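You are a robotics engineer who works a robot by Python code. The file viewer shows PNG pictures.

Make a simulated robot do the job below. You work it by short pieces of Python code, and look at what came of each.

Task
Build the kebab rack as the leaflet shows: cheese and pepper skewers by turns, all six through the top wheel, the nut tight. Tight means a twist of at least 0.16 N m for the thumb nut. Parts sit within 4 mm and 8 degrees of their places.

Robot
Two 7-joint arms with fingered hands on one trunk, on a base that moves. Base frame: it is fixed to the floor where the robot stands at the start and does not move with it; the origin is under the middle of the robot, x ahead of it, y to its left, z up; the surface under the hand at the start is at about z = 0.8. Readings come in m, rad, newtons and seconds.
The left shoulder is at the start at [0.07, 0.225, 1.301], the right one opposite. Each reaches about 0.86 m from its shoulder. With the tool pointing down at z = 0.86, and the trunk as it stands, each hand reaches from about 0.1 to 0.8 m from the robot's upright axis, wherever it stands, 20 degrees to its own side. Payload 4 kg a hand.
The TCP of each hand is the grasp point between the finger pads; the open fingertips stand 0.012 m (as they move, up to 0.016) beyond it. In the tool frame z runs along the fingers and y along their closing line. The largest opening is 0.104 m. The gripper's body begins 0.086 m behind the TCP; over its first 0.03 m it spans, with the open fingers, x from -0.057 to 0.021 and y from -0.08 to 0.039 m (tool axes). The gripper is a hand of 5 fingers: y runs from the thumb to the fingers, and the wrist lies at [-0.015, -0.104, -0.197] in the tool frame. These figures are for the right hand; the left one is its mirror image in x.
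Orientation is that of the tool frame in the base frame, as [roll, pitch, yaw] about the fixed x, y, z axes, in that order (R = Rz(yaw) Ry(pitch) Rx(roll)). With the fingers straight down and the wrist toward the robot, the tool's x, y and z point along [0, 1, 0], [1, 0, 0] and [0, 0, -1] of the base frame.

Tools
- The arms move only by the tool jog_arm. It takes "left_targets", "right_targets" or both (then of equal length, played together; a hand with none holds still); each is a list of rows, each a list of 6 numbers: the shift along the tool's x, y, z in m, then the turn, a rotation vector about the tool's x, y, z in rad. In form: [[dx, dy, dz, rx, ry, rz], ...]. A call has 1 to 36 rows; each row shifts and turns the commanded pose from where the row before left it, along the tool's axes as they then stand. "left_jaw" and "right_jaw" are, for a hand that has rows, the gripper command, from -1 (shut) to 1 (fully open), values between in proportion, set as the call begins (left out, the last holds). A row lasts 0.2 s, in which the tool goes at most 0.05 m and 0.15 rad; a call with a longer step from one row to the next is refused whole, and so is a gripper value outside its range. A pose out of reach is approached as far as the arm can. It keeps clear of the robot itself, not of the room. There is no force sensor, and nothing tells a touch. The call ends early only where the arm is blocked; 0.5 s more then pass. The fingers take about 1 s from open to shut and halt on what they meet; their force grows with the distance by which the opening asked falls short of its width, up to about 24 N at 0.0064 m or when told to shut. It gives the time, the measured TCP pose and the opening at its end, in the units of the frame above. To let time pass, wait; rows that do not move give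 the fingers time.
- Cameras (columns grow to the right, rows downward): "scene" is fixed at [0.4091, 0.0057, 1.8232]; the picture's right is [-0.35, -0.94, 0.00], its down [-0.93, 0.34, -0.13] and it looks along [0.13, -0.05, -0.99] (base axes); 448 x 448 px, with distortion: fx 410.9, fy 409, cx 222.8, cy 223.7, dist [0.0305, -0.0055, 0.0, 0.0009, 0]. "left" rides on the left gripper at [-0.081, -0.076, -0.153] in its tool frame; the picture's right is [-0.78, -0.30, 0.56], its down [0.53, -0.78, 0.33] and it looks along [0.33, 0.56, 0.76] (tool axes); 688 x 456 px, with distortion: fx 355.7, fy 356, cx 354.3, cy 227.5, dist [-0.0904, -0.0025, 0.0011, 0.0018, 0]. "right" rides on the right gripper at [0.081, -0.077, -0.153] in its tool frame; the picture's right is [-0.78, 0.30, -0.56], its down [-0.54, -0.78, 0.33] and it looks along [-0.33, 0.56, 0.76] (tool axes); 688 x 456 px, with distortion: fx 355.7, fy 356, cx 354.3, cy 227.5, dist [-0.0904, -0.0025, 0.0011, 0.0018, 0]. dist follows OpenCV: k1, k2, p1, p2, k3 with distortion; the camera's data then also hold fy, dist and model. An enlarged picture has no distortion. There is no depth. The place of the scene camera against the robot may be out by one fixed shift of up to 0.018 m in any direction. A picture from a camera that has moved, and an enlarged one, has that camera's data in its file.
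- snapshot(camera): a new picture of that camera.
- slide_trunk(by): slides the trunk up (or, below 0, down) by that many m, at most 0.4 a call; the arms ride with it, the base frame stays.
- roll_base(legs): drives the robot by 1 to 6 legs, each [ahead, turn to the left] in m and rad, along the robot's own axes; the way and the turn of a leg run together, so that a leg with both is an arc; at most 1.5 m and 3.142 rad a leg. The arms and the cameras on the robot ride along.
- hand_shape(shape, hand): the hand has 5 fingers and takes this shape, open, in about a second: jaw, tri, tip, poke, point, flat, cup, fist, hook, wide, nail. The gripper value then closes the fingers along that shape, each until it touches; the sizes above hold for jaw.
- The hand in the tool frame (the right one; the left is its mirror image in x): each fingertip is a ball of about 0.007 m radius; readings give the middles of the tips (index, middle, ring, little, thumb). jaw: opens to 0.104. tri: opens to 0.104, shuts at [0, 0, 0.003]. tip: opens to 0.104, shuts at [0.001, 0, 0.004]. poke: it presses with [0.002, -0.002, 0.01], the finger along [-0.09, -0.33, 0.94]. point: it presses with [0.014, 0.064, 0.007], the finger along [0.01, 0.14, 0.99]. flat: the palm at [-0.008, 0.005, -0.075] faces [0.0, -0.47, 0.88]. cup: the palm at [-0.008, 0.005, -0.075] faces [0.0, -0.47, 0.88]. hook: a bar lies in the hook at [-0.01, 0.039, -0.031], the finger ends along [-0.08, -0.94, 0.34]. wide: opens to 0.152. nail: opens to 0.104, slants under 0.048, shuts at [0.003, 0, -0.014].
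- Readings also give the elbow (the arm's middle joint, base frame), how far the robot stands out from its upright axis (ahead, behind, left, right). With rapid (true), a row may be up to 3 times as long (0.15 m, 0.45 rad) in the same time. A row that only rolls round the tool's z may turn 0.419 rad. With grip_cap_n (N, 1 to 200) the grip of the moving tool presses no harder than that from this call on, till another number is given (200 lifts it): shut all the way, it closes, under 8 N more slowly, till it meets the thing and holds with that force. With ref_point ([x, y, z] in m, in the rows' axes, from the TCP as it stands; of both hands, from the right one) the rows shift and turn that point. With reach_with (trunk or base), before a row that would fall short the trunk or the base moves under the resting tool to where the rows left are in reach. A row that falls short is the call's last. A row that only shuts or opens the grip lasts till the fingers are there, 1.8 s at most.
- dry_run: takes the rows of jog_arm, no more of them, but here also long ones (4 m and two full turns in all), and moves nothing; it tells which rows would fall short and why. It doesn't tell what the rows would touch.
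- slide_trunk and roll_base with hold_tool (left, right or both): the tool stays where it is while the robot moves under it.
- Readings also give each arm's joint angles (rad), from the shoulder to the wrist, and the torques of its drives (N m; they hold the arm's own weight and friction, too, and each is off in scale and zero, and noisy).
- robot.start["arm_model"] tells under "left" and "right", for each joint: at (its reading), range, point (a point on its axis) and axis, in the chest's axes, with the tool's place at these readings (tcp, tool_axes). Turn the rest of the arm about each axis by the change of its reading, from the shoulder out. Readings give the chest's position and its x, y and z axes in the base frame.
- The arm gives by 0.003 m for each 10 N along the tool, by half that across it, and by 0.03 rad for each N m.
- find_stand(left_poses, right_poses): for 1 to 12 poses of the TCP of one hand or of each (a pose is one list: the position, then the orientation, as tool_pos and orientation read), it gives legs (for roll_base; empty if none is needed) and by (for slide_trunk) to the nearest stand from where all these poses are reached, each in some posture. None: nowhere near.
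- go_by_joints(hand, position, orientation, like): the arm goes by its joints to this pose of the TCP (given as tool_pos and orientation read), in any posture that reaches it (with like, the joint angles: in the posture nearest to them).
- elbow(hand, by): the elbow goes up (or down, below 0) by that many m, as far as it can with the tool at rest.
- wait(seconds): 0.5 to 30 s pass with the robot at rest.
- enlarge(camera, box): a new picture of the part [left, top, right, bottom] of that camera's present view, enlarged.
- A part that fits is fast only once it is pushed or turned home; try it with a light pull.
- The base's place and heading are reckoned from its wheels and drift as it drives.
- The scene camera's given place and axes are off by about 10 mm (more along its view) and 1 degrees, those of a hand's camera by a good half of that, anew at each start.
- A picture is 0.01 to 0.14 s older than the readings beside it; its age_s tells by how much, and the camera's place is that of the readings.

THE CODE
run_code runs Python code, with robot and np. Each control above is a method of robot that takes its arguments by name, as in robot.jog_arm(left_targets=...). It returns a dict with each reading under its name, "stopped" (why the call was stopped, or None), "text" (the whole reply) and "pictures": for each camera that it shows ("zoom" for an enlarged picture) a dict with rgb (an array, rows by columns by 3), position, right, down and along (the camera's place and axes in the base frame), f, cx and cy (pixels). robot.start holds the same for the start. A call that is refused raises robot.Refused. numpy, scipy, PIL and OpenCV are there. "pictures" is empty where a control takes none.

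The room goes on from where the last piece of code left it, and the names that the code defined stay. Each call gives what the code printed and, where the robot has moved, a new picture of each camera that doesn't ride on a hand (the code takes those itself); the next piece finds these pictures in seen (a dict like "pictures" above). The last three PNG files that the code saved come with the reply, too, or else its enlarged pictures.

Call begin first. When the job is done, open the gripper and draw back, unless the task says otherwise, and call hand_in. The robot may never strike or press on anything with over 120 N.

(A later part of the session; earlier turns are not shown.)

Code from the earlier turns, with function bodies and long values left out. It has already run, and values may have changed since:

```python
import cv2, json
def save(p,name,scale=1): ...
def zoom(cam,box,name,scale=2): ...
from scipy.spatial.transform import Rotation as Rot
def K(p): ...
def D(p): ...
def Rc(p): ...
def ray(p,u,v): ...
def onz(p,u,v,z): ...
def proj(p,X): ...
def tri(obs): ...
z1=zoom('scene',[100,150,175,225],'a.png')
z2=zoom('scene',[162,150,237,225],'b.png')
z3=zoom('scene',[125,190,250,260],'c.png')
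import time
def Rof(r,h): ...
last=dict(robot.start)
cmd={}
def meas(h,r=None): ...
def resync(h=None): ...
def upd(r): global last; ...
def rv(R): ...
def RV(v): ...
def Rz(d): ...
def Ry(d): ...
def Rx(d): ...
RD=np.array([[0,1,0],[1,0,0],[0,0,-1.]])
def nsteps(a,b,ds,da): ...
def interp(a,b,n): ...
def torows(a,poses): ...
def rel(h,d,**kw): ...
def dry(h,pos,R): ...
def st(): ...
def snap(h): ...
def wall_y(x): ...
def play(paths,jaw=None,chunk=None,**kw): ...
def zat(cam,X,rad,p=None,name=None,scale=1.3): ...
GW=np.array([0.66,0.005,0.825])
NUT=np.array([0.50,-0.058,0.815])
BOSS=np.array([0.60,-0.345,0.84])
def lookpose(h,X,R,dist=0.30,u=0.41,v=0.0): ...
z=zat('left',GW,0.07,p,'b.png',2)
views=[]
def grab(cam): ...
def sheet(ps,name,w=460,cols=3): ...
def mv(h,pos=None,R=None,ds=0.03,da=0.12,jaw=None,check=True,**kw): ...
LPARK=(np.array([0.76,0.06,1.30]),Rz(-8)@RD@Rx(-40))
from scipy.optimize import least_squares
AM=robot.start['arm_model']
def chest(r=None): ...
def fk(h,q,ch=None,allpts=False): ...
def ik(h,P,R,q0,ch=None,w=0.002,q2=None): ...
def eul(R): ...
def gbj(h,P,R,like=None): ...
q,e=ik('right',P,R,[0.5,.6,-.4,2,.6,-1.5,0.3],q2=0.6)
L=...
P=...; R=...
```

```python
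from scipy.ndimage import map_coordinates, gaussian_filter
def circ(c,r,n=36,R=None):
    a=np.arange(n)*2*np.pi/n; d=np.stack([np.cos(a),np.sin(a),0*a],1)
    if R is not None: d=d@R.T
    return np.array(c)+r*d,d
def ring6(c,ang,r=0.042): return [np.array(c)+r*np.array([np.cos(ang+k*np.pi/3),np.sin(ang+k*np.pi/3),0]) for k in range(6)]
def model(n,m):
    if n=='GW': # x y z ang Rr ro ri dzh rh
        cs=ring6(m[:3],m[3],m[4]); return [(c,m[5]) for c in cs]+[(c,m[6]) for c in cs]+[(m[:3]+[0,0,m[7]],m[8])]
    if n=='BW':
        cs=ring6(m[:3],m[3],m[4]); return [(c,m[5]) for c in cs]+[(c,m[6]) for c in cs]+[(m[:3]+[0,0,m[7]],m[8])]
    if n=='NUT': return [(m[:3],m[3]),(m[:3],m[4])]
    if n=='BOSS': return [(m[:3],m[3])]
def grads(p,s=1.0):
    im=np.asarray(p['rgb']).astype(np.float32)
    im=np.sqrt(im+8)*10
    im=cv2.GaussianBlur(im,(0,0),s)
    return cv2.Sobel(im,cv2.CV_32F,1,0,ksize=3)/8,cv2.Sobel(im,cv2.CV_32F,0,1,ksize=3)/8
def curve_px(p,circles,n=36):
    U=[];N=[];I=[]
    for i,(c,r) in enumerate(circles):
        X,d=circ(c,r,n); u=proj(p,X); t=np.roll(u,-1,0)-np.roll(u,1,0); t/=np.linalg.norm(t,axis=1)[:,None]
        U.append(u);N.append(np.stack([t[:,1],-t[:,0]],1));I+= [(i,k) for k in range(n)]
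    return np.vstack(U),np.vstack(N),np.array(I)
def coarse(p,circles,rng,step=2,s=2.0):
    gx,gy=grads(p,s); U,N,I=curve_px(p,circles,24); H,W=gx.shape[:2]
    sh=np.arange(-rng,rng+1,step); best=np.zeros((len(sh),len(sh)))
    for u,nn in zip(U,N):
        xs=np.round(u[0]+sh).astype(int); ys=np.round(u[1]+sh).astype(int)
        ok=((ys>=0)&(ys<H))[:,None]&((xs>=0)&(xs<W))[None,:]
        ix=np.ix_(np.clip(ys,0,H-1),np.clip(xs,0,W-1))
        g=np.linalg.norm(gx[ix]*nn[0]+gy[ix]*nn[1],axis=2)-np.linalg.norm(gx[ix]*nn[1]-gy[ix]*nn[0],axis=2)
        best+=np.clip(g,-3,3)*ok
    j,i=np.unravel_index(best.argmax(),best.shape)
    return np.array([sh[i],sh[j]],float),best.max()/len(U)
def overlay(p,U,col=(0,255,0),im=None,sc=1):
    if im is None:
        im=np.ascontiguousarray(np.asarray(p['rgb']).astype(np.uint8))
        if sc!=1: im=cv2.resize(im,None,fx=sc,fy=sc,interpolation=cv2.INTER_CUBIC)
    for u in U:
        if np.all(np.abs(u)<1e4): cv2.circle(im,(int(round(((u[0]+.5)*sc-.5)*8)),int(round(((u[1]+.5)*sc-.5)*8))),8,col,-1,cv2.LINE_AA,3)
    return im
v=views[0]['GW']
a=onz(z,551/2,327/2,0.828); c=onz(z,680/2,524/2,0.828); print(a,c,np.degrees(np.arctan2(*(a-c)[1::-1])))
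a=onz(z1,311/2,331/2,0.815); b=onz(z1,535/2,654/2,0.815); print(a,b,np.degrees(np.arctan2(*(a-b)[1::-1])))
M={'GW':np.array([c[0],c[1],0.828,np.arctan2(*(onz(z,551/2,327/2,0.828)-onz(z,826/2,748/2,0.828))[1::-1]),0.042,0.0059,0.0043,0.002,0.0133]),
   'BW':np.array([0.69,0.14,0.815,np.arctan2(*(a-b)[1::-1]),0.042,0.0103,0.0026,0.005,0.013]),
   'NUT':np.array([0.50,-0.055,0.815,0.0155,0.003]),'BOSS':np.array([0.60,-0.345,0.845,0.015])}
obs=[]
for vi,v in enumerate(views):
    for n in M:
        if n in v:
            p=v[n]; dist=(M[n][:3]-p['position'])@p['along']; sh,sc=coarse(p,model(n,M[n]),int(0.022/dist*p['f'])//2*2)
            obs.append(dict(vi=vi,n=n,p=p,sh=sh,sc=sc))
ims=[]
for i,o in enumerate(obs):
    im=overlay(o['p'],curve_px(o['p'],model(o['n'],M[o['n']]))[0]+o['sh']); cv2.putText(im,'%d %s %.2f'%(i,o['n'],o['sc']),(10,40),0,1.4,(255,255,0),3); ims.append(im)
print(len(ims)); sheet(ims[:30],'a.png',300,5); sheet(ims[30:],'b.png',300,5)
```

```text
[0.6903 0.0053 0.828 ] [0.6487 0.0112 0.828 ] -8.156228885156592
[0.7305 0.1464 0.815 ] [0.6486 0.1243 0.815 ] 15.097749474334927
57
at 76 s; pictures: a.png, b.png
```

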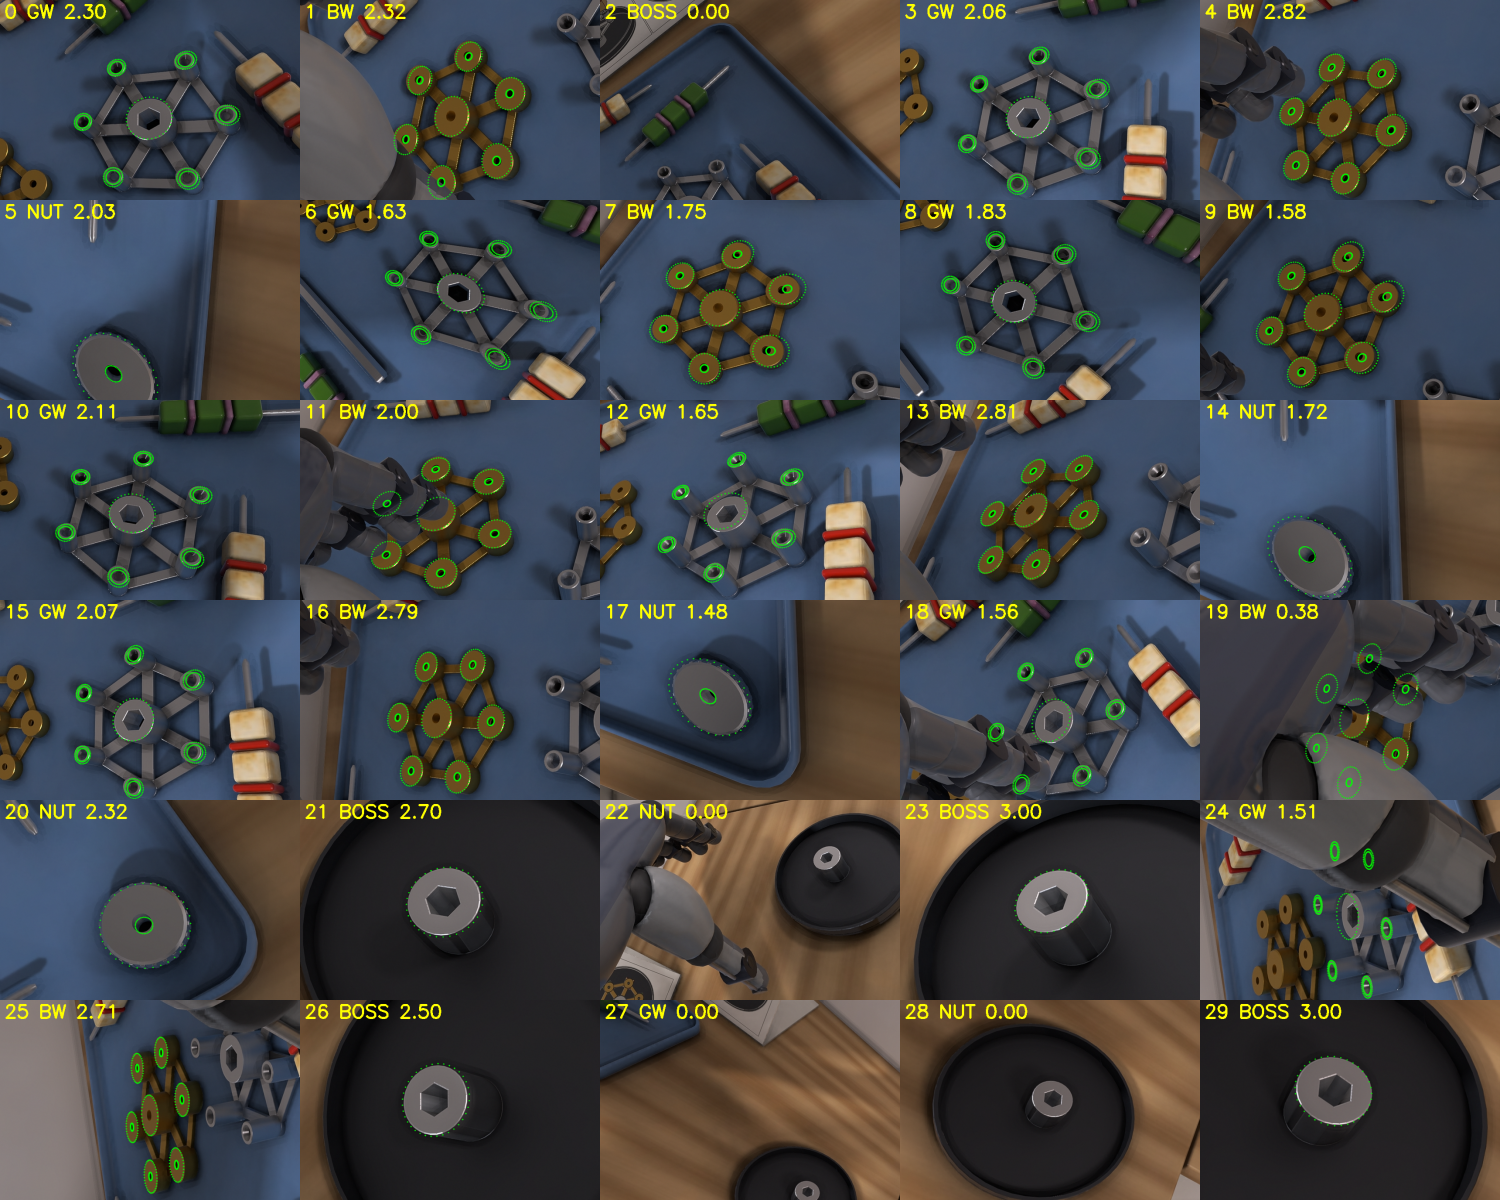

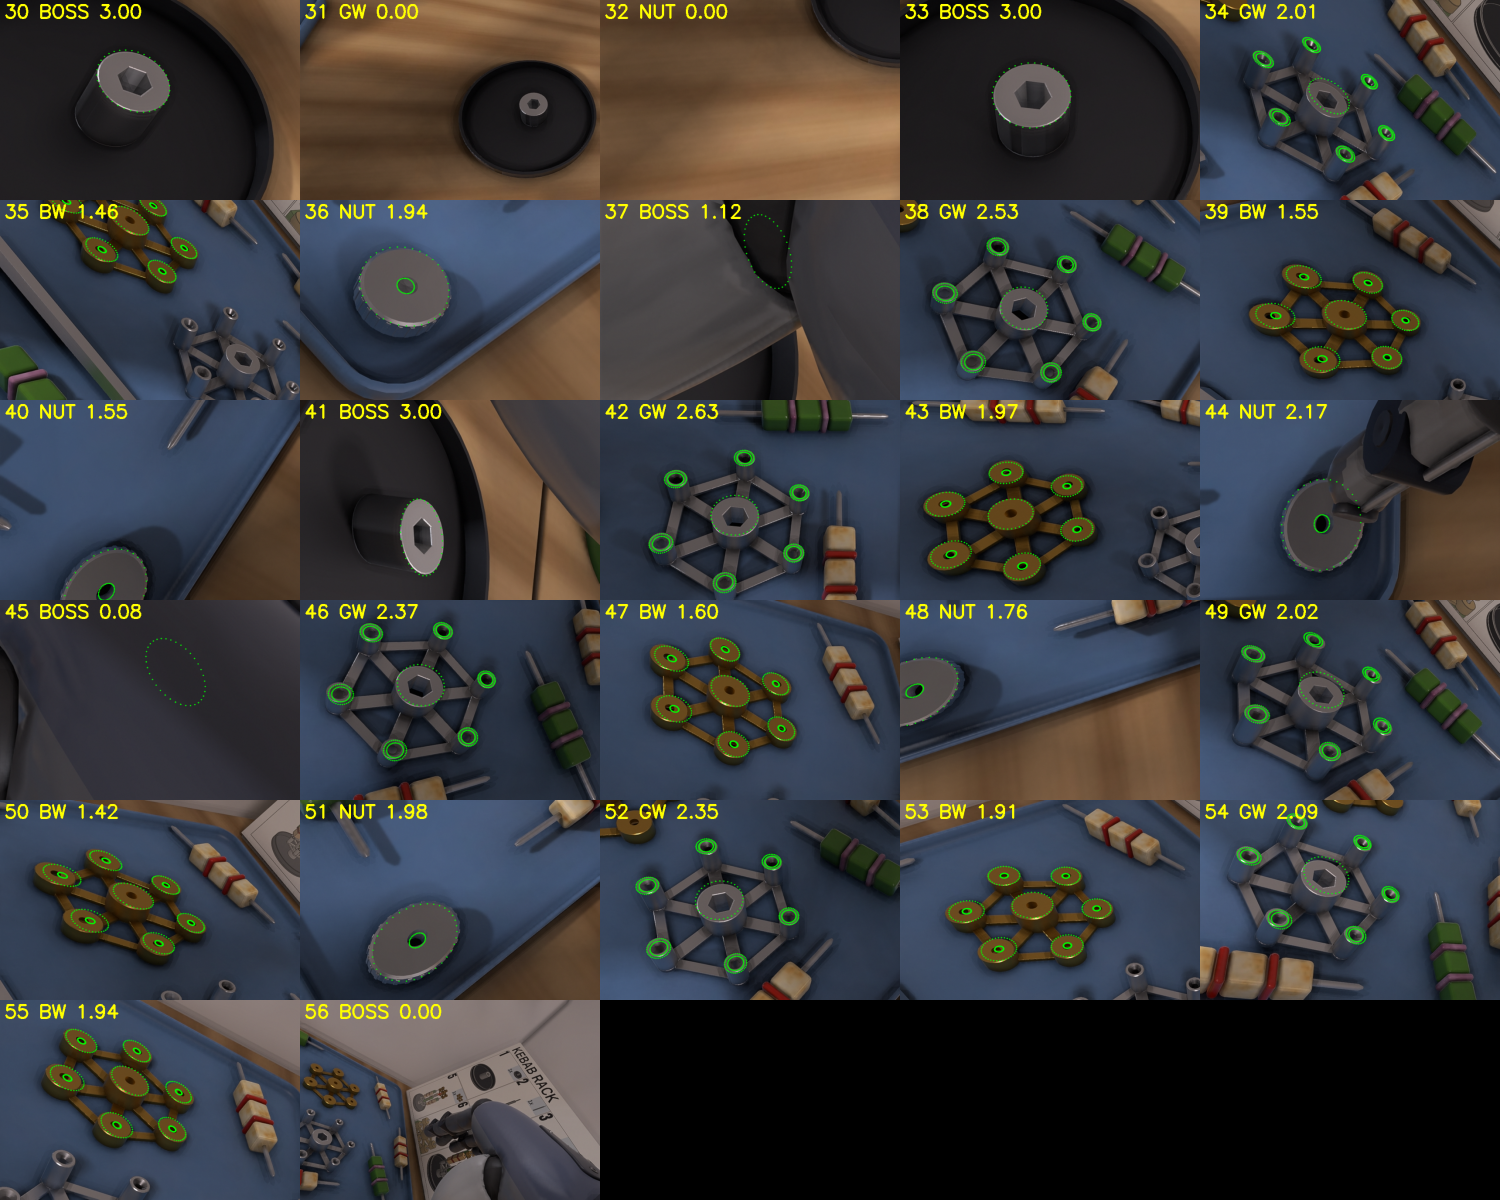

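```python
good=[o for i,o in enumerate(obs) if o['sc']>1.3 and i not in (24,11,44,19,37,18,1)]
sv={'cam':'scene'}; views.append(sv)
for n,box in (('GW',[151,146,226,221]),('BW',[98,153,173,228]),('NUT',[197,197,272,272]),('BOSS',[293,113,368,188])):
    if n=='BW': p=z1
    elif n=='GW': p=z2
    else: p=robot.enlarge(camera='scene',box=box)['pictures']['zoom']
    p['cam']='scene'
    if n=='BOSS': continue
    sh,sc=coarse(p,model(n,M[n]),80); good.append(dict(vi=len(views)-1,n=n,p=p,sh=sh,sc=sc)); print(n,sh,sc)
def corrected(p,c,e=None):
    R=Rc(p); u,s,vt=np.linalg.svd(R); R=u@vt
    pos=np.array(p['position'])+R@c[:3]; R=R@RV(c[3:6])
    if e is not None: pos=pos+e[:3]; R=RV(e[3:])@R
    q=dict(p); q.update(position=pos,right=R[:,0],down=R[:,1],along=R[:,2]); return q
names=list(M); cams=['left','right','scene']
def pack(M,C,E): return np.concatenate([M[n] for n in names]+[C[c] for c in cams]+[E.ravel()])
def unpack(x):
    i=0;m={};c={}
    for n in names: m[n]=x[i:i+len(M[n])]; i+=len(M[n])
    for k in cams: c[k]=x[i:i+6]; i+=6
    return m,c,x[i:].reshape(-1,6)
C={c:np.zeros(6) for c in cams}; E=np.zeros((len(views),6))
def pin(p,X):
    Y=(X-p['position'])@Rc(p); return np.stack([Y[:,0]/Y[:,2]*p['f']+p['cx'],Y[:,1]/Y[:,2]*p['f']+p['cy']],1)
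for o in good: o['u']=proj(o['p'],M[o['n']][:3])[0]+o['sh']
def f1(x):
    m={n:x[3*i:3*i+3] for i,n in enumerate(names)}; c={k:x[12+6*i:18+6*i] for i,k in enumerate(cams)}
    r=[(pin(corrected(o['p'],c[o['p']['cam']]),m[o['n']][None])[0]-o['u'])/o['p']['f']/0.003 for o in good]
    return np.concatenate(r+[c[k]/np.array([.008]*3+[.012]*3) for k in cams])
s=least_squares(f1,np.concatenate([M[n][:3] for n in names]+[np.zeros(18)]),loss='soft_l1')
for i,n in enumerate(names): M[n][:3]=s.x[3*i:3*i+3]
for i,k in enumerate(cams): C[k]=s.x[12+6*i:18+6*i]
print(M,C,np.sqrt(np.mean(s.fun**2)))
def edges(p,circles,w,sh=(0,0),n=36,s=1.0,G=None,thr=0.8):
    gx,gy=G or grads(p,s); U,N,I=curve_px(p,circles,n); U=U+sh
    return edges_px(p,U,N,w,(gx,gy),thr)+(I,)
def edges_px(p,U,N,w,G,thr=0.8):
    gx,gy=G; H,W=gx.shape[:2]
    t=np.arange(-w,w+.01,0.5); P=U[:,None,:]+t[None,:,None]*N[:,None,:]
    g=0
    for c in range(3):
        a=map_coordinates(gx[...,c],[P[...,1],P[...,0]],order=1); b=map_coordinates(gy[...,c],[P[...,1],P[...,0]],order=1)
        g=g+(a*N[:,0:1]+b*N[:,1:2])**2
    g=np.sqrt(g); gw=g*np.exp(-(t/w)**2*0.7)
    j=gw.argmax(1); k=np.arange(len(U)); jj=np.clip(j,1,len(t)-2)
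    for _ in range(2):
        jj=np.clip(np.where(g[k,jj+1]>g[k,jj],jj+1,np.where(g[k,jj-1]>g[k,jj],jj-1,jj)),1,len(t)-2)
    a,b,c=g[k,jj-1],g[k,jj],g[k,jj+1]; den=a-2*b+c; off=np.where(den<-1e-6,0.5*(a-c)/np.where(den<-1e-6,den,1),0)
    ok=(j>0)&(j<len(t)-1)&(b>thr)&(b>=a)&(b>=c)&(U[:,0]>w+2)&(U[:,0]<W-w-2)&(U[:,1]>w+2)&(U[:,1]<H-w-2)
    return U+(t[jj]+0.5*np.clip(off,-1,1))[:,None]*N,N,ok
def cpts(circles,n=36): return np.vstack([circ(c,r,n)[0] for c,r in circles])
for o in good: o['G']=grads(o['p'],1.0)
from scipy.sparse import lil_matrix
def ba(w,recoarse=False,sig=(0.001,0.002)):
    global M,C,E
    for o in good:
        q=corrected(o['p'],C[o['p']['cam']],E[o['vi']]); ci=model(o['n'],M[o['n']])
        sh=coarse(q,ci,10,1,1.5)[0] if recoarse else (0,0)
        o['e']=edges(q,ci,w,sh,G=o['G'])
    def f(x):
        m,c,e=unpack(x); X={n:cpts(model(n,m[n])) for n in names}; r=[]
        for o in good:
            q=corrected(o['p'],c[o['p']['cam']],e[o['vi']]); Ue,N,ok,I=o['e']
            d=((pin(q,X[o['n']])-Ue)*N).sum(1)[ok]
            r.append(np.sign(d)*np.sqrt(np.log1p((d/0.7)**2))*0.5)
        r+=[c[k]/np.array([.008]*3+[.012]*3) for k in cams]+[(e/np.array([sig[0]]*3+[sig[1]]*3)).ravel()]
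        return np.concatenate(r)
    x=pack(M,C,E)
    s=least_squares(f,x,x_scale=0.001,max_nfev=12)
    M,C,E=unpack(s.x); M={k:v.copy() for k,v in M.items()}
    print('cost',s.cost,len(s.fun))
t0=time.time(); ba(5,True); print(time.time()-t0); print(M,C)
```

```text
GW [  6. -30.] 2.7262744652312563
BW [12. -2.] 2.9717459855687283
NUT [ 2. -8.] 3.0
{'GW': array([ 0.6431,  0.0139,  0.829 , -0.1433,  0.042 ,  0.0059,  0.0043,  0.002 ,  0.0133]), 'BW': array([0.6724, 0.1431, 0.816 , 0.2635, 0.042 , 0.0103, 0.0026, 0.005 , 0.013 ]), 'NUT': array([ 0.4885, -0.0478,  0.82  ,  0.0155,  0.003 ]), 'BOSS': array([ 0.598 , -0.3385,  0.8407,  0.015 ])} {'left': array([-0.004 ,  0.0045, -0.0078, -0.0019,  0.0063, -0.0005]), 'right': array([ 0.0035,  0.0022, -0.0047,  0.0014,  0.0007, -0.0096]), 'scene': array([-0.0011,  0.0041,  0.0014, -0.0125, -0.002 , -0.0021])} 0.7506945196652106
cost 912.3821164838063 13841
47.459782123565674
{'GW': array([ 0.6432,  0.0134,  0.8289, -0.1438,  0.042 ,  0.0059,  0.0042, -0.0015,  0.0134]), 'BW': array([0.6722, 0.1427, 0.816 , 0.2711, 0.0419, 0.0104, 0.0026, 0.0044, 0.0134]), 'NUT': array([ 0.4883, -0.0488,  0.8209,  0.0151,  0.0033]), 'BOSS': array([ 0.5982, -0.3393,  0.8393,  0.015 ])} {'left': array([-0.0024,  0.0045, -0.0081, -0.0006,  0.0038,  0.0029]), 'right': array([ 0.0034,  0.0047, -0.005 ,  0.0059,  0.0028, -0.0061]), 'scene': array([ 0.01  ,  0.005 ,  0.0113, -0.0112, -0.0128, -0.0032])}
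at 76 s; pictures: 194_zoom.png, 195_zoom.png
```

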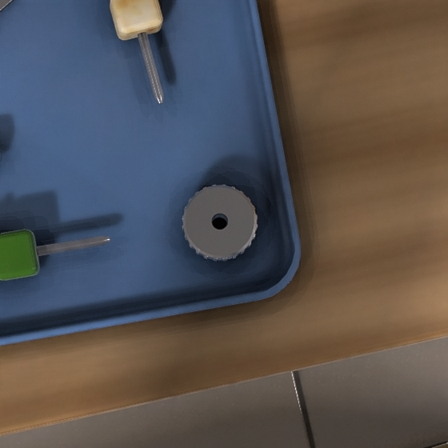

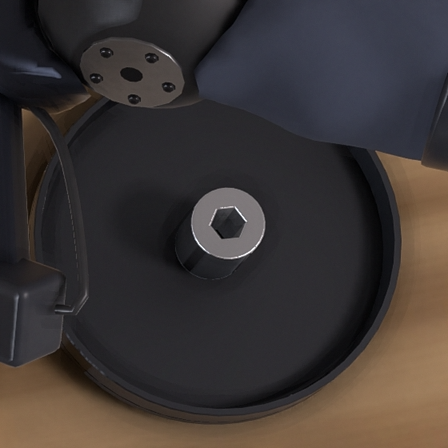

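```python
p=robot.enlarge(camera='scene',box=[293,113,368,188])['pictures']['zoom']; p['cam']='scene'
good.append(dict(vi=len(views)-1,n='BOSS',p=p,G=grads(p)))
q=corrected(p,C['scene']); print(coarse(q,model('BOSS',M['BOSS']),20,1))
ba(4,True); ba(2.5)
print(M,C); print(np.c_[E[:,:3]*1000,E[:,3:]*1000].round(2))
# compare with the tool readings
NOM={}
for h,s_ in (('left',-1),('right',1)):
    ts=[];Rs=[]
    for v,e in zip(views,E):
        if v['cam']==h:
            p=v['full']; P,R=p['tool']; ts.append(R.T@(p['position']-P)); Rs.append(R.T@Rc(corrected(p,np.zeros(6))))
    Rm=Rot.from_matrix(np.array(Rs)).mean().as_matrix(); NOM[h]=(np.mean(ts,0),Rm)
    print(h,np.mean(ts,0),np.std(ts,0),np.std([rv(r@Rm.T) for r in Rs],0)); print(Rm)
ims=[]
for o in good[::4]:
    q=corrected(o['p'],C[o['p']['cam']],E[o['vi']]); ims.append(overlay(q,proj(q,cpts(model(o['n'],M[o['n']])))))
sheet(ims,'a.png',480,3)
```

```text
(array([ 1., -3.]), np.float64(3.0))
cost 738.0389199365255 14199
cost 670.3486123566809 14231
{'GW': array([ 0.6432,  0.0135,  0.8292, -0.1432,  0.042 ,  0.0059,  0.0042, -0.0018,  0.0135]), 'BW': array([0.6722, 0.143 , 0.8163, 0.2719, 0.042 , 0.0104, 0.0026, 0.0044, 0.0134]), 'NUT': array([ 0.4883, -0.0488,  0.8214,  0.0151,  0.0033]), 'BOSS': array([ 0.5985, -0.3394,  0.8393,  0.015 ])} {'left': array([-0.0025,  0.0044, -0.0086, -0.0008,  0.0031,  0.0024]), 'right': array([ 0.0038,  0.0048, -0.0054,  0.0066,  0.0023, -0.0064]), 'scene': array([ 0.0115,  0.005 ,  0.0101, -0.0113, -0.0142, -0.004 ])}
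[[ 0.08  0.19 -0.16 -0.05 -0.15 -0.77]
 [ 0.14 -0.86  0.41  0.46 -0.28 -0.45]
 [ 0.64 -0.09 -0.77 -0.35  0.02  0.68]
 [-0.35 -0.32  0.25 -0.68  0.19 -0.63]
 [ 0.44  0.99  0.18  0.95 -0.75 -0.32]
 [-0.3  -0.37 -0.26 -1.01 -0.32 -0.23]
 [ 0.14  0.03 -0.17 -0.6   0.54  2.2 ]
 [-0.36 -0.08  0.14 -0.1   0.37 -0.02]
 [ 0.58  0.36  0.35  0.37 -0.91  0.29]
 [ 1.01 -0.16  0.69 -0.45 -1.27  0.59]
 [-0.94 -0.14 -0.77 -0.67  0.88 -0.67]
 [-0.38  0.54  0.18  0.66  0.25  0.26]
 [ 0.39 -0.5  -0.31 -0.71  0.14 -0.5 ]
 [-0.33 -0.26 -0.07 -0.26  0.39 -0.17]
 [ 0.05 -0.16 -0.27 -0.79  0.95  0.06]
 [ 0.78  0.64  0.41 -0.74 -1.01  0.53]
 [-0.03  0.09 -0.73 -0.07 -0.96  0.49]
 [-0.25 -0.48 -0.69  1.61  0.06 -1.03]
 [-0.1  -0.43  1.5   0.2  -0.93  0.12]
 [-1.06 -0.02  0.09 -0.25  0.77 -0.94]
 [ 0.01  1.21  0.2  -1.    0.48  1.2 ]
 [-0.11 -0.15 -0.17  0.46  0.17  0.16]]
left [-0.0804 -0.0766 -0.1533] [0.0008 0.0008 0.0006] [0.0013 0.0013 0.0011]
[[-0.776   0.5351  0.3338]
 [-0.2965 -0.7767  0.5557]
 [ 0.5567  0.3322  0.7614]]
right [ 0.0815 -0.0768 -0.1518] [0.0008 0.001  0.0006] [0.0012 0.0011 0.0015]
[[-0.7759 -0.5351 -0.3341]
 [ 0.296  -0.7765  0.5563]
 [-0.5571  0.3328  0.7609]]
at 76 s; pictures: a.png
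```

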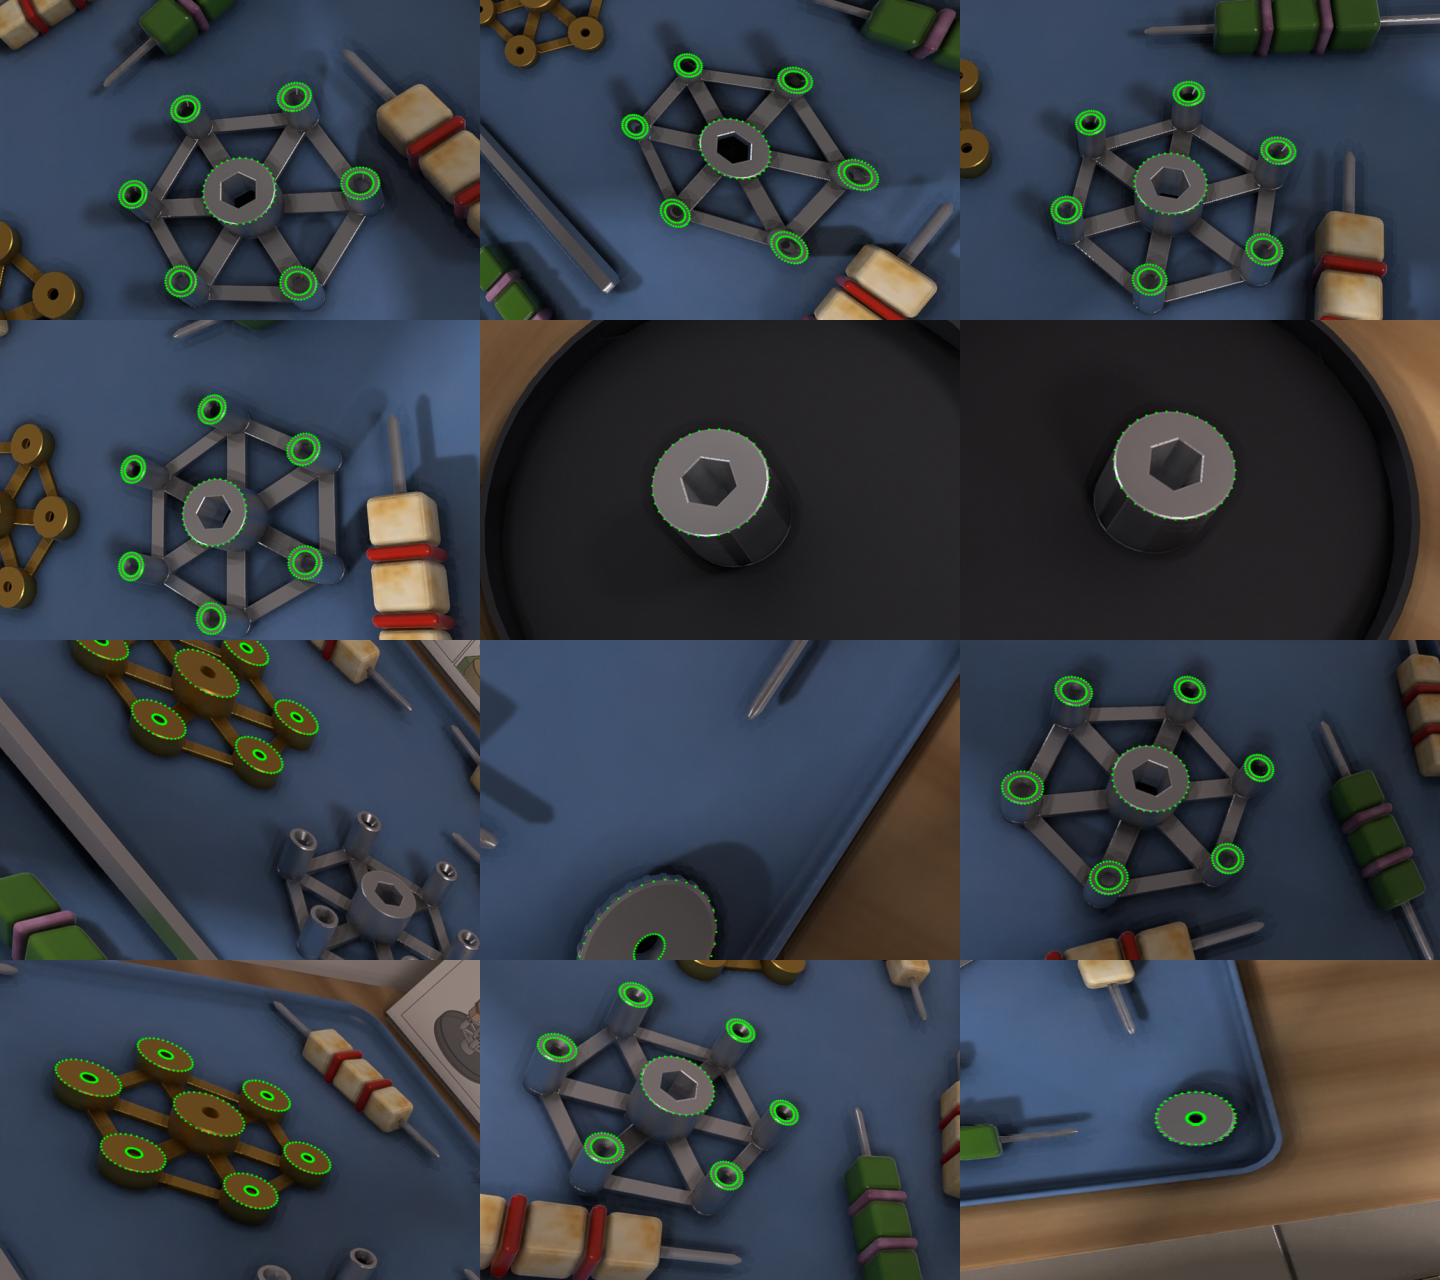

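```python
def cor(p,e=None): 
    return corrected(p,C[p.get('cam','scene')],e)
def jaw(h,v,n=1,**kw):
    r=upd(robot.jog_arm(**{h+'_targets':[[0]*6]*n,h+'_jaw':float(v)},**kw)); return r
def shape(h,s): return upd(robot.hand_shape(shape=s,hand=h))
def tips(h): return np.array(last[h+'_fingertips'])
mv('right',[0.60,-0.20,0.98],Rz(40)@RD@Rx(-10))
ims=[]
for s_ in ('jaw','tri','tip','nail'):
    shape('right',s_)
    for v in (-0.3,-0.65,-1):
        jaw('right',v); print(s_,v,last['right_width'],(tips('right')*1000).round(0).tolist())
        if v==-0.65:
            ims.append(robot.enlarge(camera='right',box=[240,150,560,400])['pictures']['zoom'])
    jaw('right',1)
sheet(ims,'a.png',688,2)
```

```text
jaw -0.3 0.0361 [[6.0, 25.0, 4.0], [-11.0, 26.0, 4.0], [-28.0, 26.0, -0.0], [-42.0, 28.0, -12.0], [0.0, -26.0, 3.0]]
jaw -0.65 0.0167 [[6.0, 8.0, 2.0], [-11.0, 13.0, 3.0], [-26.0, 16.0, 0.0], [-42.0, 19.0, -12.0], [1.0, -3.0, -1.0]]
jaw -1 0.0001 [[5.0, 4.0, 4.0], [-11.0, 4.0, 4.0], [-27.0, 4.0, 1.0], [-43.0, 6.0, -12.0], [-0.0, -2.0, 2.0]]
tri -0.3 0.0369 [[8.0, 26.0, 4.0], [-9.0, 26.0, 5.0], [-25.0, -8.0, -56.0], [-35.0, -8.0, -62.0], [-0.0, -25.0, 2.0]]
tri -0.65 0.0155 [[10.0, 16.0, 5.0], [-9.0, 16.0, 4.0], [-25.0, -8.0, -56.0], [-36.0, -8.0, -60.0], [-0.0, -17.0, 3.0]]
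tri -1 0.0 [[9.0, 2.0, 4.0], [-8.0, 3.0, 3.0], [-25.0, -7.0, -57.0], [-37.0, -8.0, -63.0], [0.0, -4.0, 2.0]]
tip -0.3 0.0341 [[1.0, 24.0, 4.0], [-9.0, -4.0, -47.0], [-24.0, -8.0, -55.0], [-37.0, -8.0, -62.0], [-0.0, -26.0, 3.0]]
tip -0.65 0.0152 [[1.0, 16.0, 4.0], [-9.0, -4.0, -47.0], [-25.0, -6.0, -55.0], [-37.0, -8.0, -62.0], [-0.0, -16.0, 2.0]]
tip -1 0.0 [[2.0, 4.0, 4.0], [-9.0, -4.0, -48.0], [-25.0, -7.0, -56.0], [-36.0, -8.0, -62.0], [-0.0, -8.0, 3.0]]
nail -0.3 0.0362 [[2.0, 25.0, -14.0], [-8.0, -5.0, -48.0], [-25.0, -7.0, -56.0], [-37.0, -8.0, -62.0], [2.0, -26.0, -15.0]]
nail -0.65 0.0189 [[3.0, 16.0, -14.0], [-9.0, -4.0, -47.0], [-25.0, -7.0, -56.0], [-36.0, -8.0, -63.0], [4.0, -16.0, -16.0]]
nail -1 0.0 [[3.0, 5.0, -13.0], [-9.0, -4.0, -47.0], [-25.0, -7.0, -56.0], [-36.0, -8.0, -63.0], [2.0, -8.0, -15.0]]
at 117 s; pictures: scene, a.png
```

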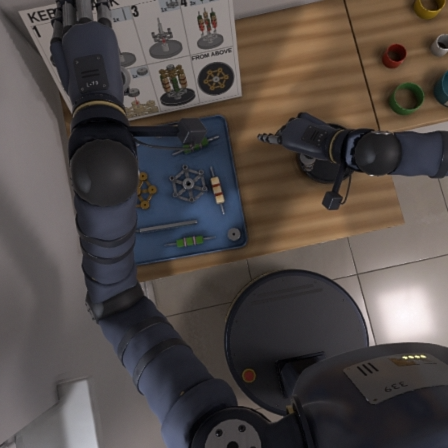

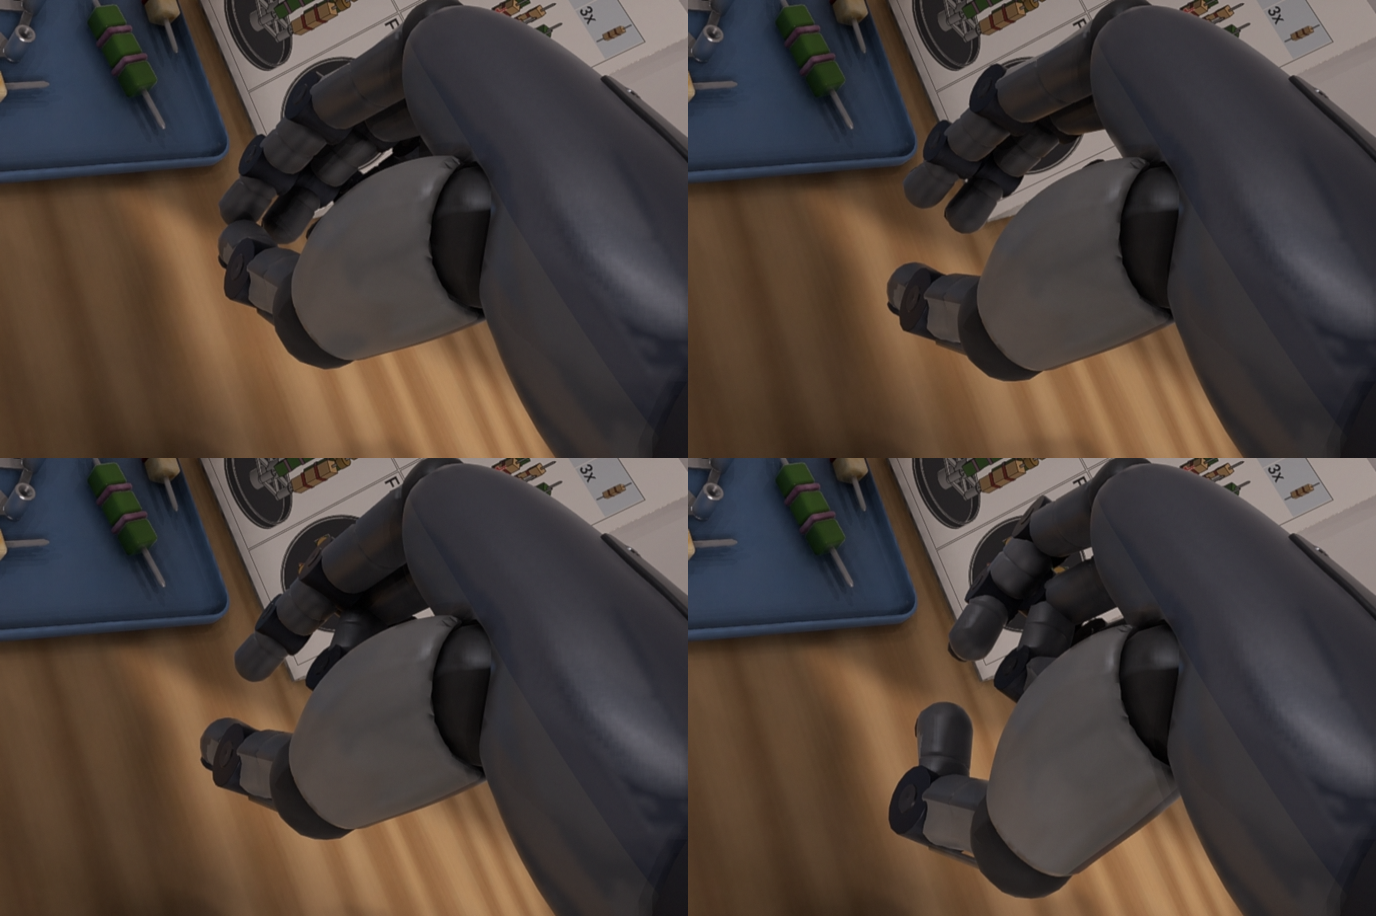

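```python
shape('right','tri')
p=snap('left'); save(p,'a.png',1.2)
R=Rz(35)@RD@Rx(-15); P=lookpose('right',[0.565,0.09,0.81],R,0.33); print(P); mv('right',P,R); st()
pr=snap('right'); zr=zat('right',[0.565,0.10,0.81],0.10,pr,'b.png',2)
zs=robot.enlarge(camera='scene',box=[124,190,204,270])['pictures']['zoom']; zs['cam']='scene'; save(zs,'c.png',2)
```

```text
[ 0.5326 -0.026   0.9394]
left [0.7474 0.0407 1.2832] err [-1.4889 -1.5222 -0.1333] [ 0.2492  0.1238 -0.2386] w 0.1039 
   q [0.782, 0.522, -0.101, 2.04, 0.391, -1.433, 0.309] elb [0.4265, 0.1895, 1.1119]
right [ 0.5342 -0.0259  0.9386] err [ 1.5532  0.0703 -0.7683] [-0.1805 -0.042   0.0193] w 0.103 
   q [0.918, 0.089, -1.578, 1.751, 0.157, -1.089, 1.063] elb [0.3773, -0.4332, 1.1003]
t 119.7 chest [0.0867, -0.1524, 1.3009] [0.0882, -0.1522, -0.152] [0.685, 0.27, 0.461, 0.308]
at 120 s; pictures: scene, a.png, b.png, c.png
```

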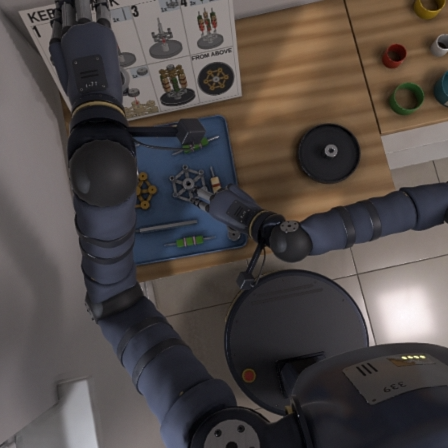

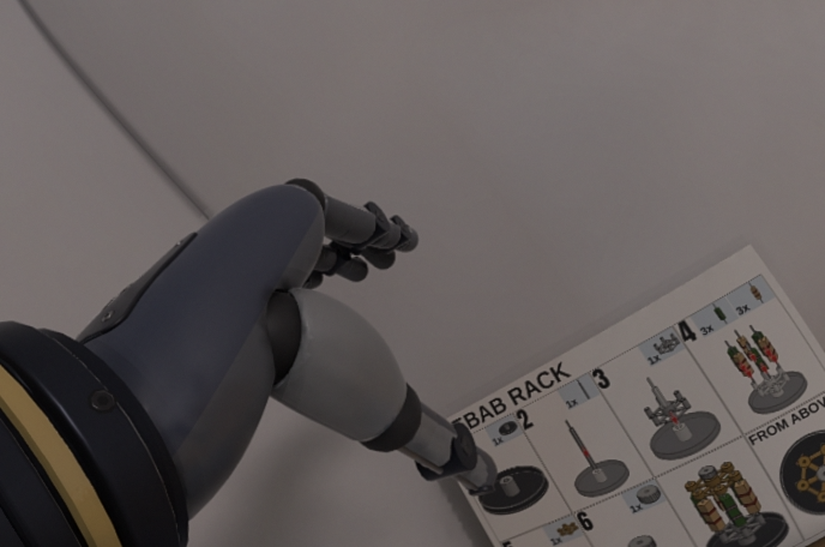

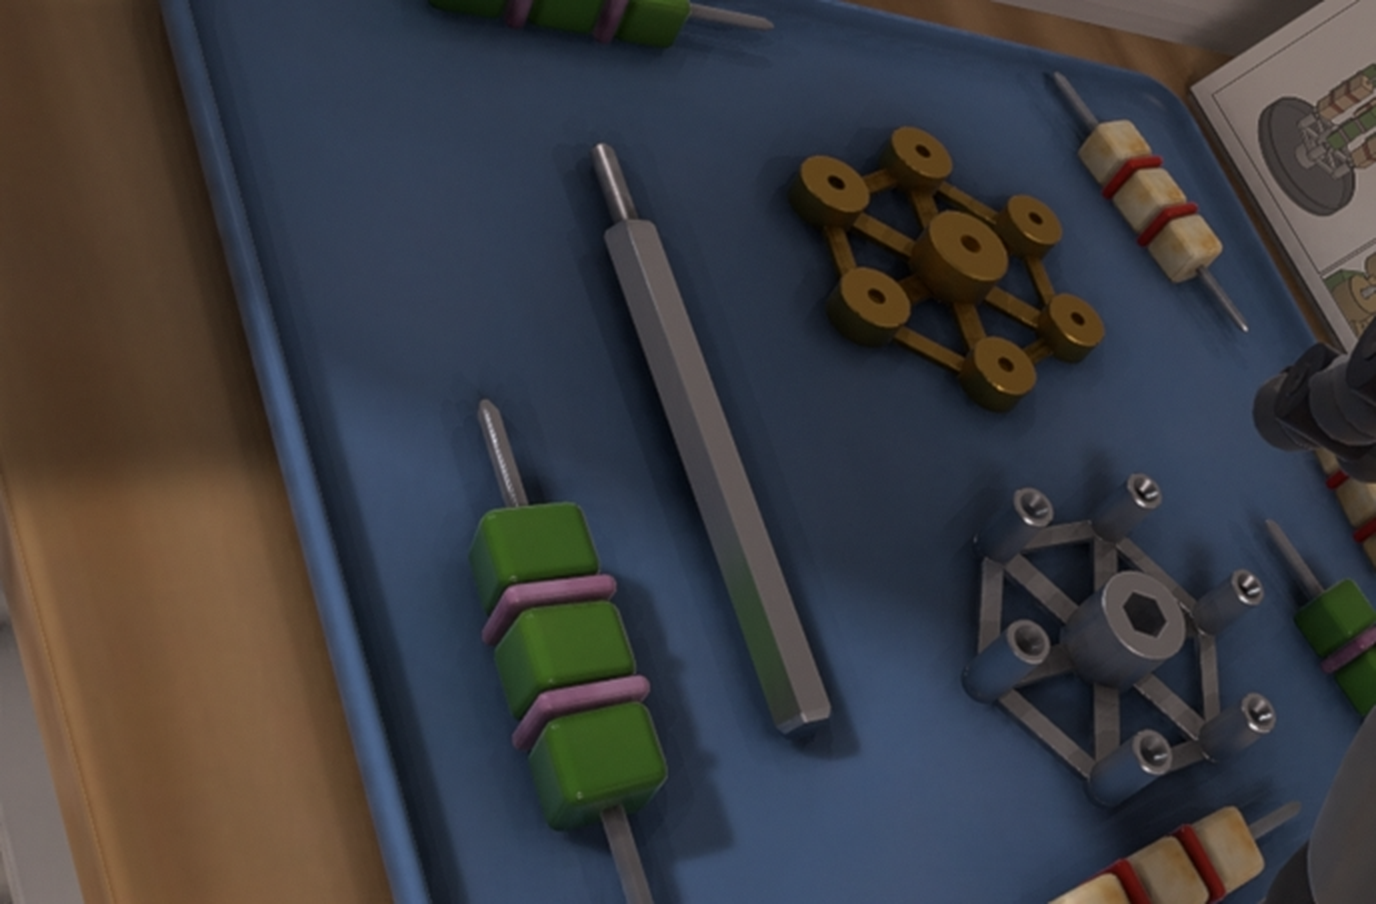

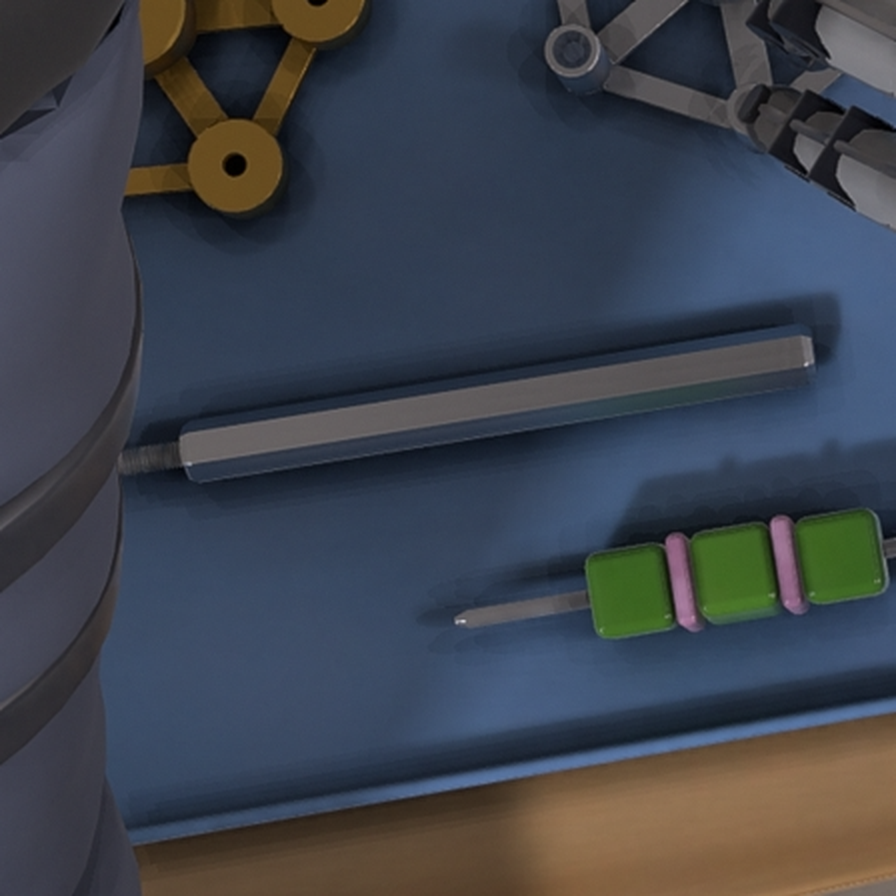

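```python
def px(u,v,s=2): return (u+.5)/s-.5,(v+.5)/s-.5
def T2(*obs,s=2):
    X,r=tri([(p,*px(u,v,s)) for p,u,v in obs]); return X,np.round(np.array(r)*1000,2)
a=cor(zr); b=cor(zs)
pn=T2((a,816,710),(b,803,351)); pf=T2((a,641,223),(b,189,446)); print(pn,pf)
print('g2 tip',T2((a,484,402),(b,454,621)))
z3['cam']='scene'; c3=cor(z3); z2['cam']='scene'
print('stud tip',T2((a,602,148),(c3,28,499)))
zb=cor(views[0]['GW'],E[0]); c2=cor(z2)
print('c3 tip',T2((zb,938,188),(c2,584,197)),'g1 tip',T2((zb,351,274),(c2,124,56)))
# hexagon fits
def hexpts(c,af,ang,n=6,R=None,m=0.12):
    P=[];Nn=[]
    for k in range(6):
        t=ang+k*np.pi/3; nn=np.array([np.cos(t),np.sin(t),0]); tt=np.array([-np.sin(t),np.cos(t),0]); L=af/np.sqrt(3)
        for s_ in np.linspace(-.5+m,.5-m,n): P.append(nn*af/2+tt*L*s_); Nn.append(tt)
    P=np.array(P);Nn=np.array(Nn)
    if R is not None: P=P@R.T;Nn=Nn@R.T
    return P+np.array(c),Nn
def pxn(p,X,Tn):
    U=proj(p,X); t=proj(p,X+Tn*1e-4)-U; t/=np.linalg.norm(t,axis=1)[:,None]; return U,np.stack([t[:,1],-t[:,0]],1)
def fit_edges(ps,fun,x0,ws=(6,3,2),prior=None,s=1.0,thr=0.8,mask=None):
    x=np.array(x0,float); x0=x.copy(); Gs=[grads(p,s) for p in ps]
    for w in ws:
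        Es=[]
        for i,(p,G) in enumerate(zip(ps,Gs)):
            X,Tn=fun(x,p); U,N=pxn(p,X,Tn); Ue,N,ok=edges_px(p,U,N,w,G,thr)
            if mask is not None: ok&=mask(i,X,U)
            Es.append((Ue,N,ok))
        def f(x):
            r=[]
            for p,(Ue,N,ok) in zip(ps,Es):
                d=((pin(p,fun(x,p)[0])-Ue)*N).sum(1)[ok]; r.append(np.sign(d)*np.sqrt(np.log1p((d/(0.3*w))**2)))
            if prior is not None: r.append((x-x0)/np.array(prior))
            return np.concatenate(r)
        so=least_squares(f,x,x_scale=0.001,diff_step=None,max_nfev=40); x=so.x
    ds=np.concatenate([np.abs(((pin(p,fun(x,p)[0])-Ue)*N).sum(1))[ok] for p,(Ue,N,ok) in zip(ps,Es)])
    return x,(len(ds),float(np.median(ds)),float((ds<1).mean())),Es
for n in ('BOSS','GW'):
    ps=[corrected(o['p'],C[o['p']['cam']],E[o['vi']]) for o in good if o['n']==n]
    c=M[n][:3]+([0,0,M[n][7]] if n=='GW' else 0)
    best=[]
    for a0 in (0,20,40):
        x,q,_=fit_edges(ps,lambda x,p:hexpts(x[:3],x[3],x[4]),[*c,0.013,np.radians(a0)]); print(n,x[:4],np.degrees(x[4]),q)
```

```text
(array([0.5502, 0.0272, 0.8154]), array([0.07, 0.07])) (array([0.5758, 0.1611, 0.8165]), array([0.61, 0.61]))
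g2 tip (array([0.5202, 0.119 , 0.8133]), array([0.35, 0.35]))
stud tip (array([0.5819, 0.1911, 0.8099]), array([0.31, 0.31]))
c3 tip (array([ 0.6777, -0.0532,  0.786 ]), array([3.1, 3.1])) g1 tip (array([0.7421, 0.0259, 0.7766]), array([1.82, 1.82]))
BOSS [ 0.5985 -0.3394  0.8393  0.0125] -13.862902553564332 (282, 0.13841065120319002, 0.9716312056737588)
BOSS [ 0.5985 -0.3394  0.8393  0.013 ] 40.898014843779514 (173, 0.4393807731397825, 0.7398843930635838)
BOSS [ 0.5985 -0.3394  0.8393  0.0125] 46.158280476908146 (282, 0.14669665612532412, 0.975177304964539)
GW [0.6433 0.0135 0.8273 0.0126] -8.175751329957697 (540, 0.19347808204893807, 0.9796296296296296)
GW [0.6433 0.0135 0.8272 0.0132] -1.682498037599167 (385, 0.3826625023891812, 0.7844155844155845)
GW [0.6433 0.0135 0.8273 0.0126] 51.81911221213245 (540, 0.18800361140524005, 0.975925925925926)
at 120 s; pictures: none, as the robot has not moved
```

```python
HEXB=np.radians(-13.85)
A=np.array([0.5500,0.0260,0.810]); B=np.array([0.5760,0.1625,0.810]); u=(B-A)/np.linalg.norm(B-A)
yaw=np.degrees(np.arctan2(u[1],u[0]))-90; Rg=Rz(yaw)@RD; Pg=A+u*0.095; Pg[2]=0.815; print(yaw,Pg)
print(dry('right',Pg+[0,0,0.05],Rg))
print(robot.find_stand(right_poses=[[*map(float,Pg),*eul(Rg)],[*map(float,Pg+[0,0,0.1]),*eul(Rg)]])['text'])
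c,Cc=chest()
for dz,dth in ((0,0),(-0.12,0),(-0.2,0),(0,15),(-0.1,15),(-0.1,25)):
    ch=(c+[0,0,dz],Rz(dth)@Cc)
    q,e=ik('right',Pg,Rg,last['right_joint angles'],ch); print(dz,dth,q,round(e,4),fk('right',q,ch,True)[2][3])
P=np.array([0.88,0.03,1.55]);R=Rz(-8)@RD@Rx(-70)
for q2 in (0.1,0.3,0.5):
    q,e=ik('left',P,R,last['left_joint angles'],q2=q2); print(q,e,fk('left',q,None,True)[2][3],fk('left',q,None,True)[2][5])
```

```text
-10.784297867562557 [0.5678 0.1193 0.815 ]
right hand would fall short: row 3, 4, 5, 6 (row 3: the arm would meet the robot's body; short by 0.009 m and 0.052 rad; no clear posture reaches the last pose from here; with reach_with the robot looks for a place from which the rows are in reach)
right fingertips at the last pose, as now bent (base frame): [[0.623, 0.118, 0.86], [0.625, 0.1, 0.86], [0.557, 0.096, 0.92], [0.554, 0.085, 0.926], [0.509, 0.13, 0.862]]
legs: [[0.0, -1.571], [-0.15, 0.0], [0.0, 1.571]]
by: -0.1
0 0 [ 0.7263 -0.3814 -1.5707  1.0075  0.0723 -1.2452  1.6174] 0.0918 [ 0.3396 -0.275   1.0776]
-0.12 0 [ 0.9879 -0.3814 -1.5705  1.2133  0.3371 -1.4578  1.6361] 0.0824 [ 0.3901 -0.2825  1.0166]
-0.2 0 [ 1.2351 -0.3814 -1.5705  1.3047  0.5883 -1.5293  1.6918] 0.0825 [ 0.4224 -0.2873  1.0026]
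0 15 [ 0.8552 -0.3814 -1.5701  0.8172  0.2283 -1.3319  1.7381] 0.0297 [ 0.3896 -0.2023  1.105 ]
-0.1 15 [ 1.0553 -0.3814 -1.5691  0.9879  0.4226 -1.5409  1.7333] 0.0134 [ 0.4238 -0.1983  1.0538]
-0.1 25 [ 0.9046 -0.2356 -1.2915  1.1136  0.1554 -1.6954  1.6484] 0.0 [ 0.4321 -0.1852  1.0099]
[ 1.3479  0.1006  0.1391  1.3641  0.1941 -0.8658 -0.2018] 3.2692346162495815e-05 [0.5151 0.0474 1.2476] [0.6631 0.0757 1.5193]
[ 1.346   0.3001 -0.1203  1.3641  0.2587 -0.8179  0.0753] 2.864014140639036e-05 [0.5121 0.1079 1.2497] [0.6631 0.0757 1.5193]
[ 1.4049  0.4995 -0.4126  1.3641  0.3065 -0.7562  0.3732] 3.560372841131185e-05 [0.5007 0.166  1.2704] [0.6631 0.0757 1.5193]
at 120 s; pictures: scene
```

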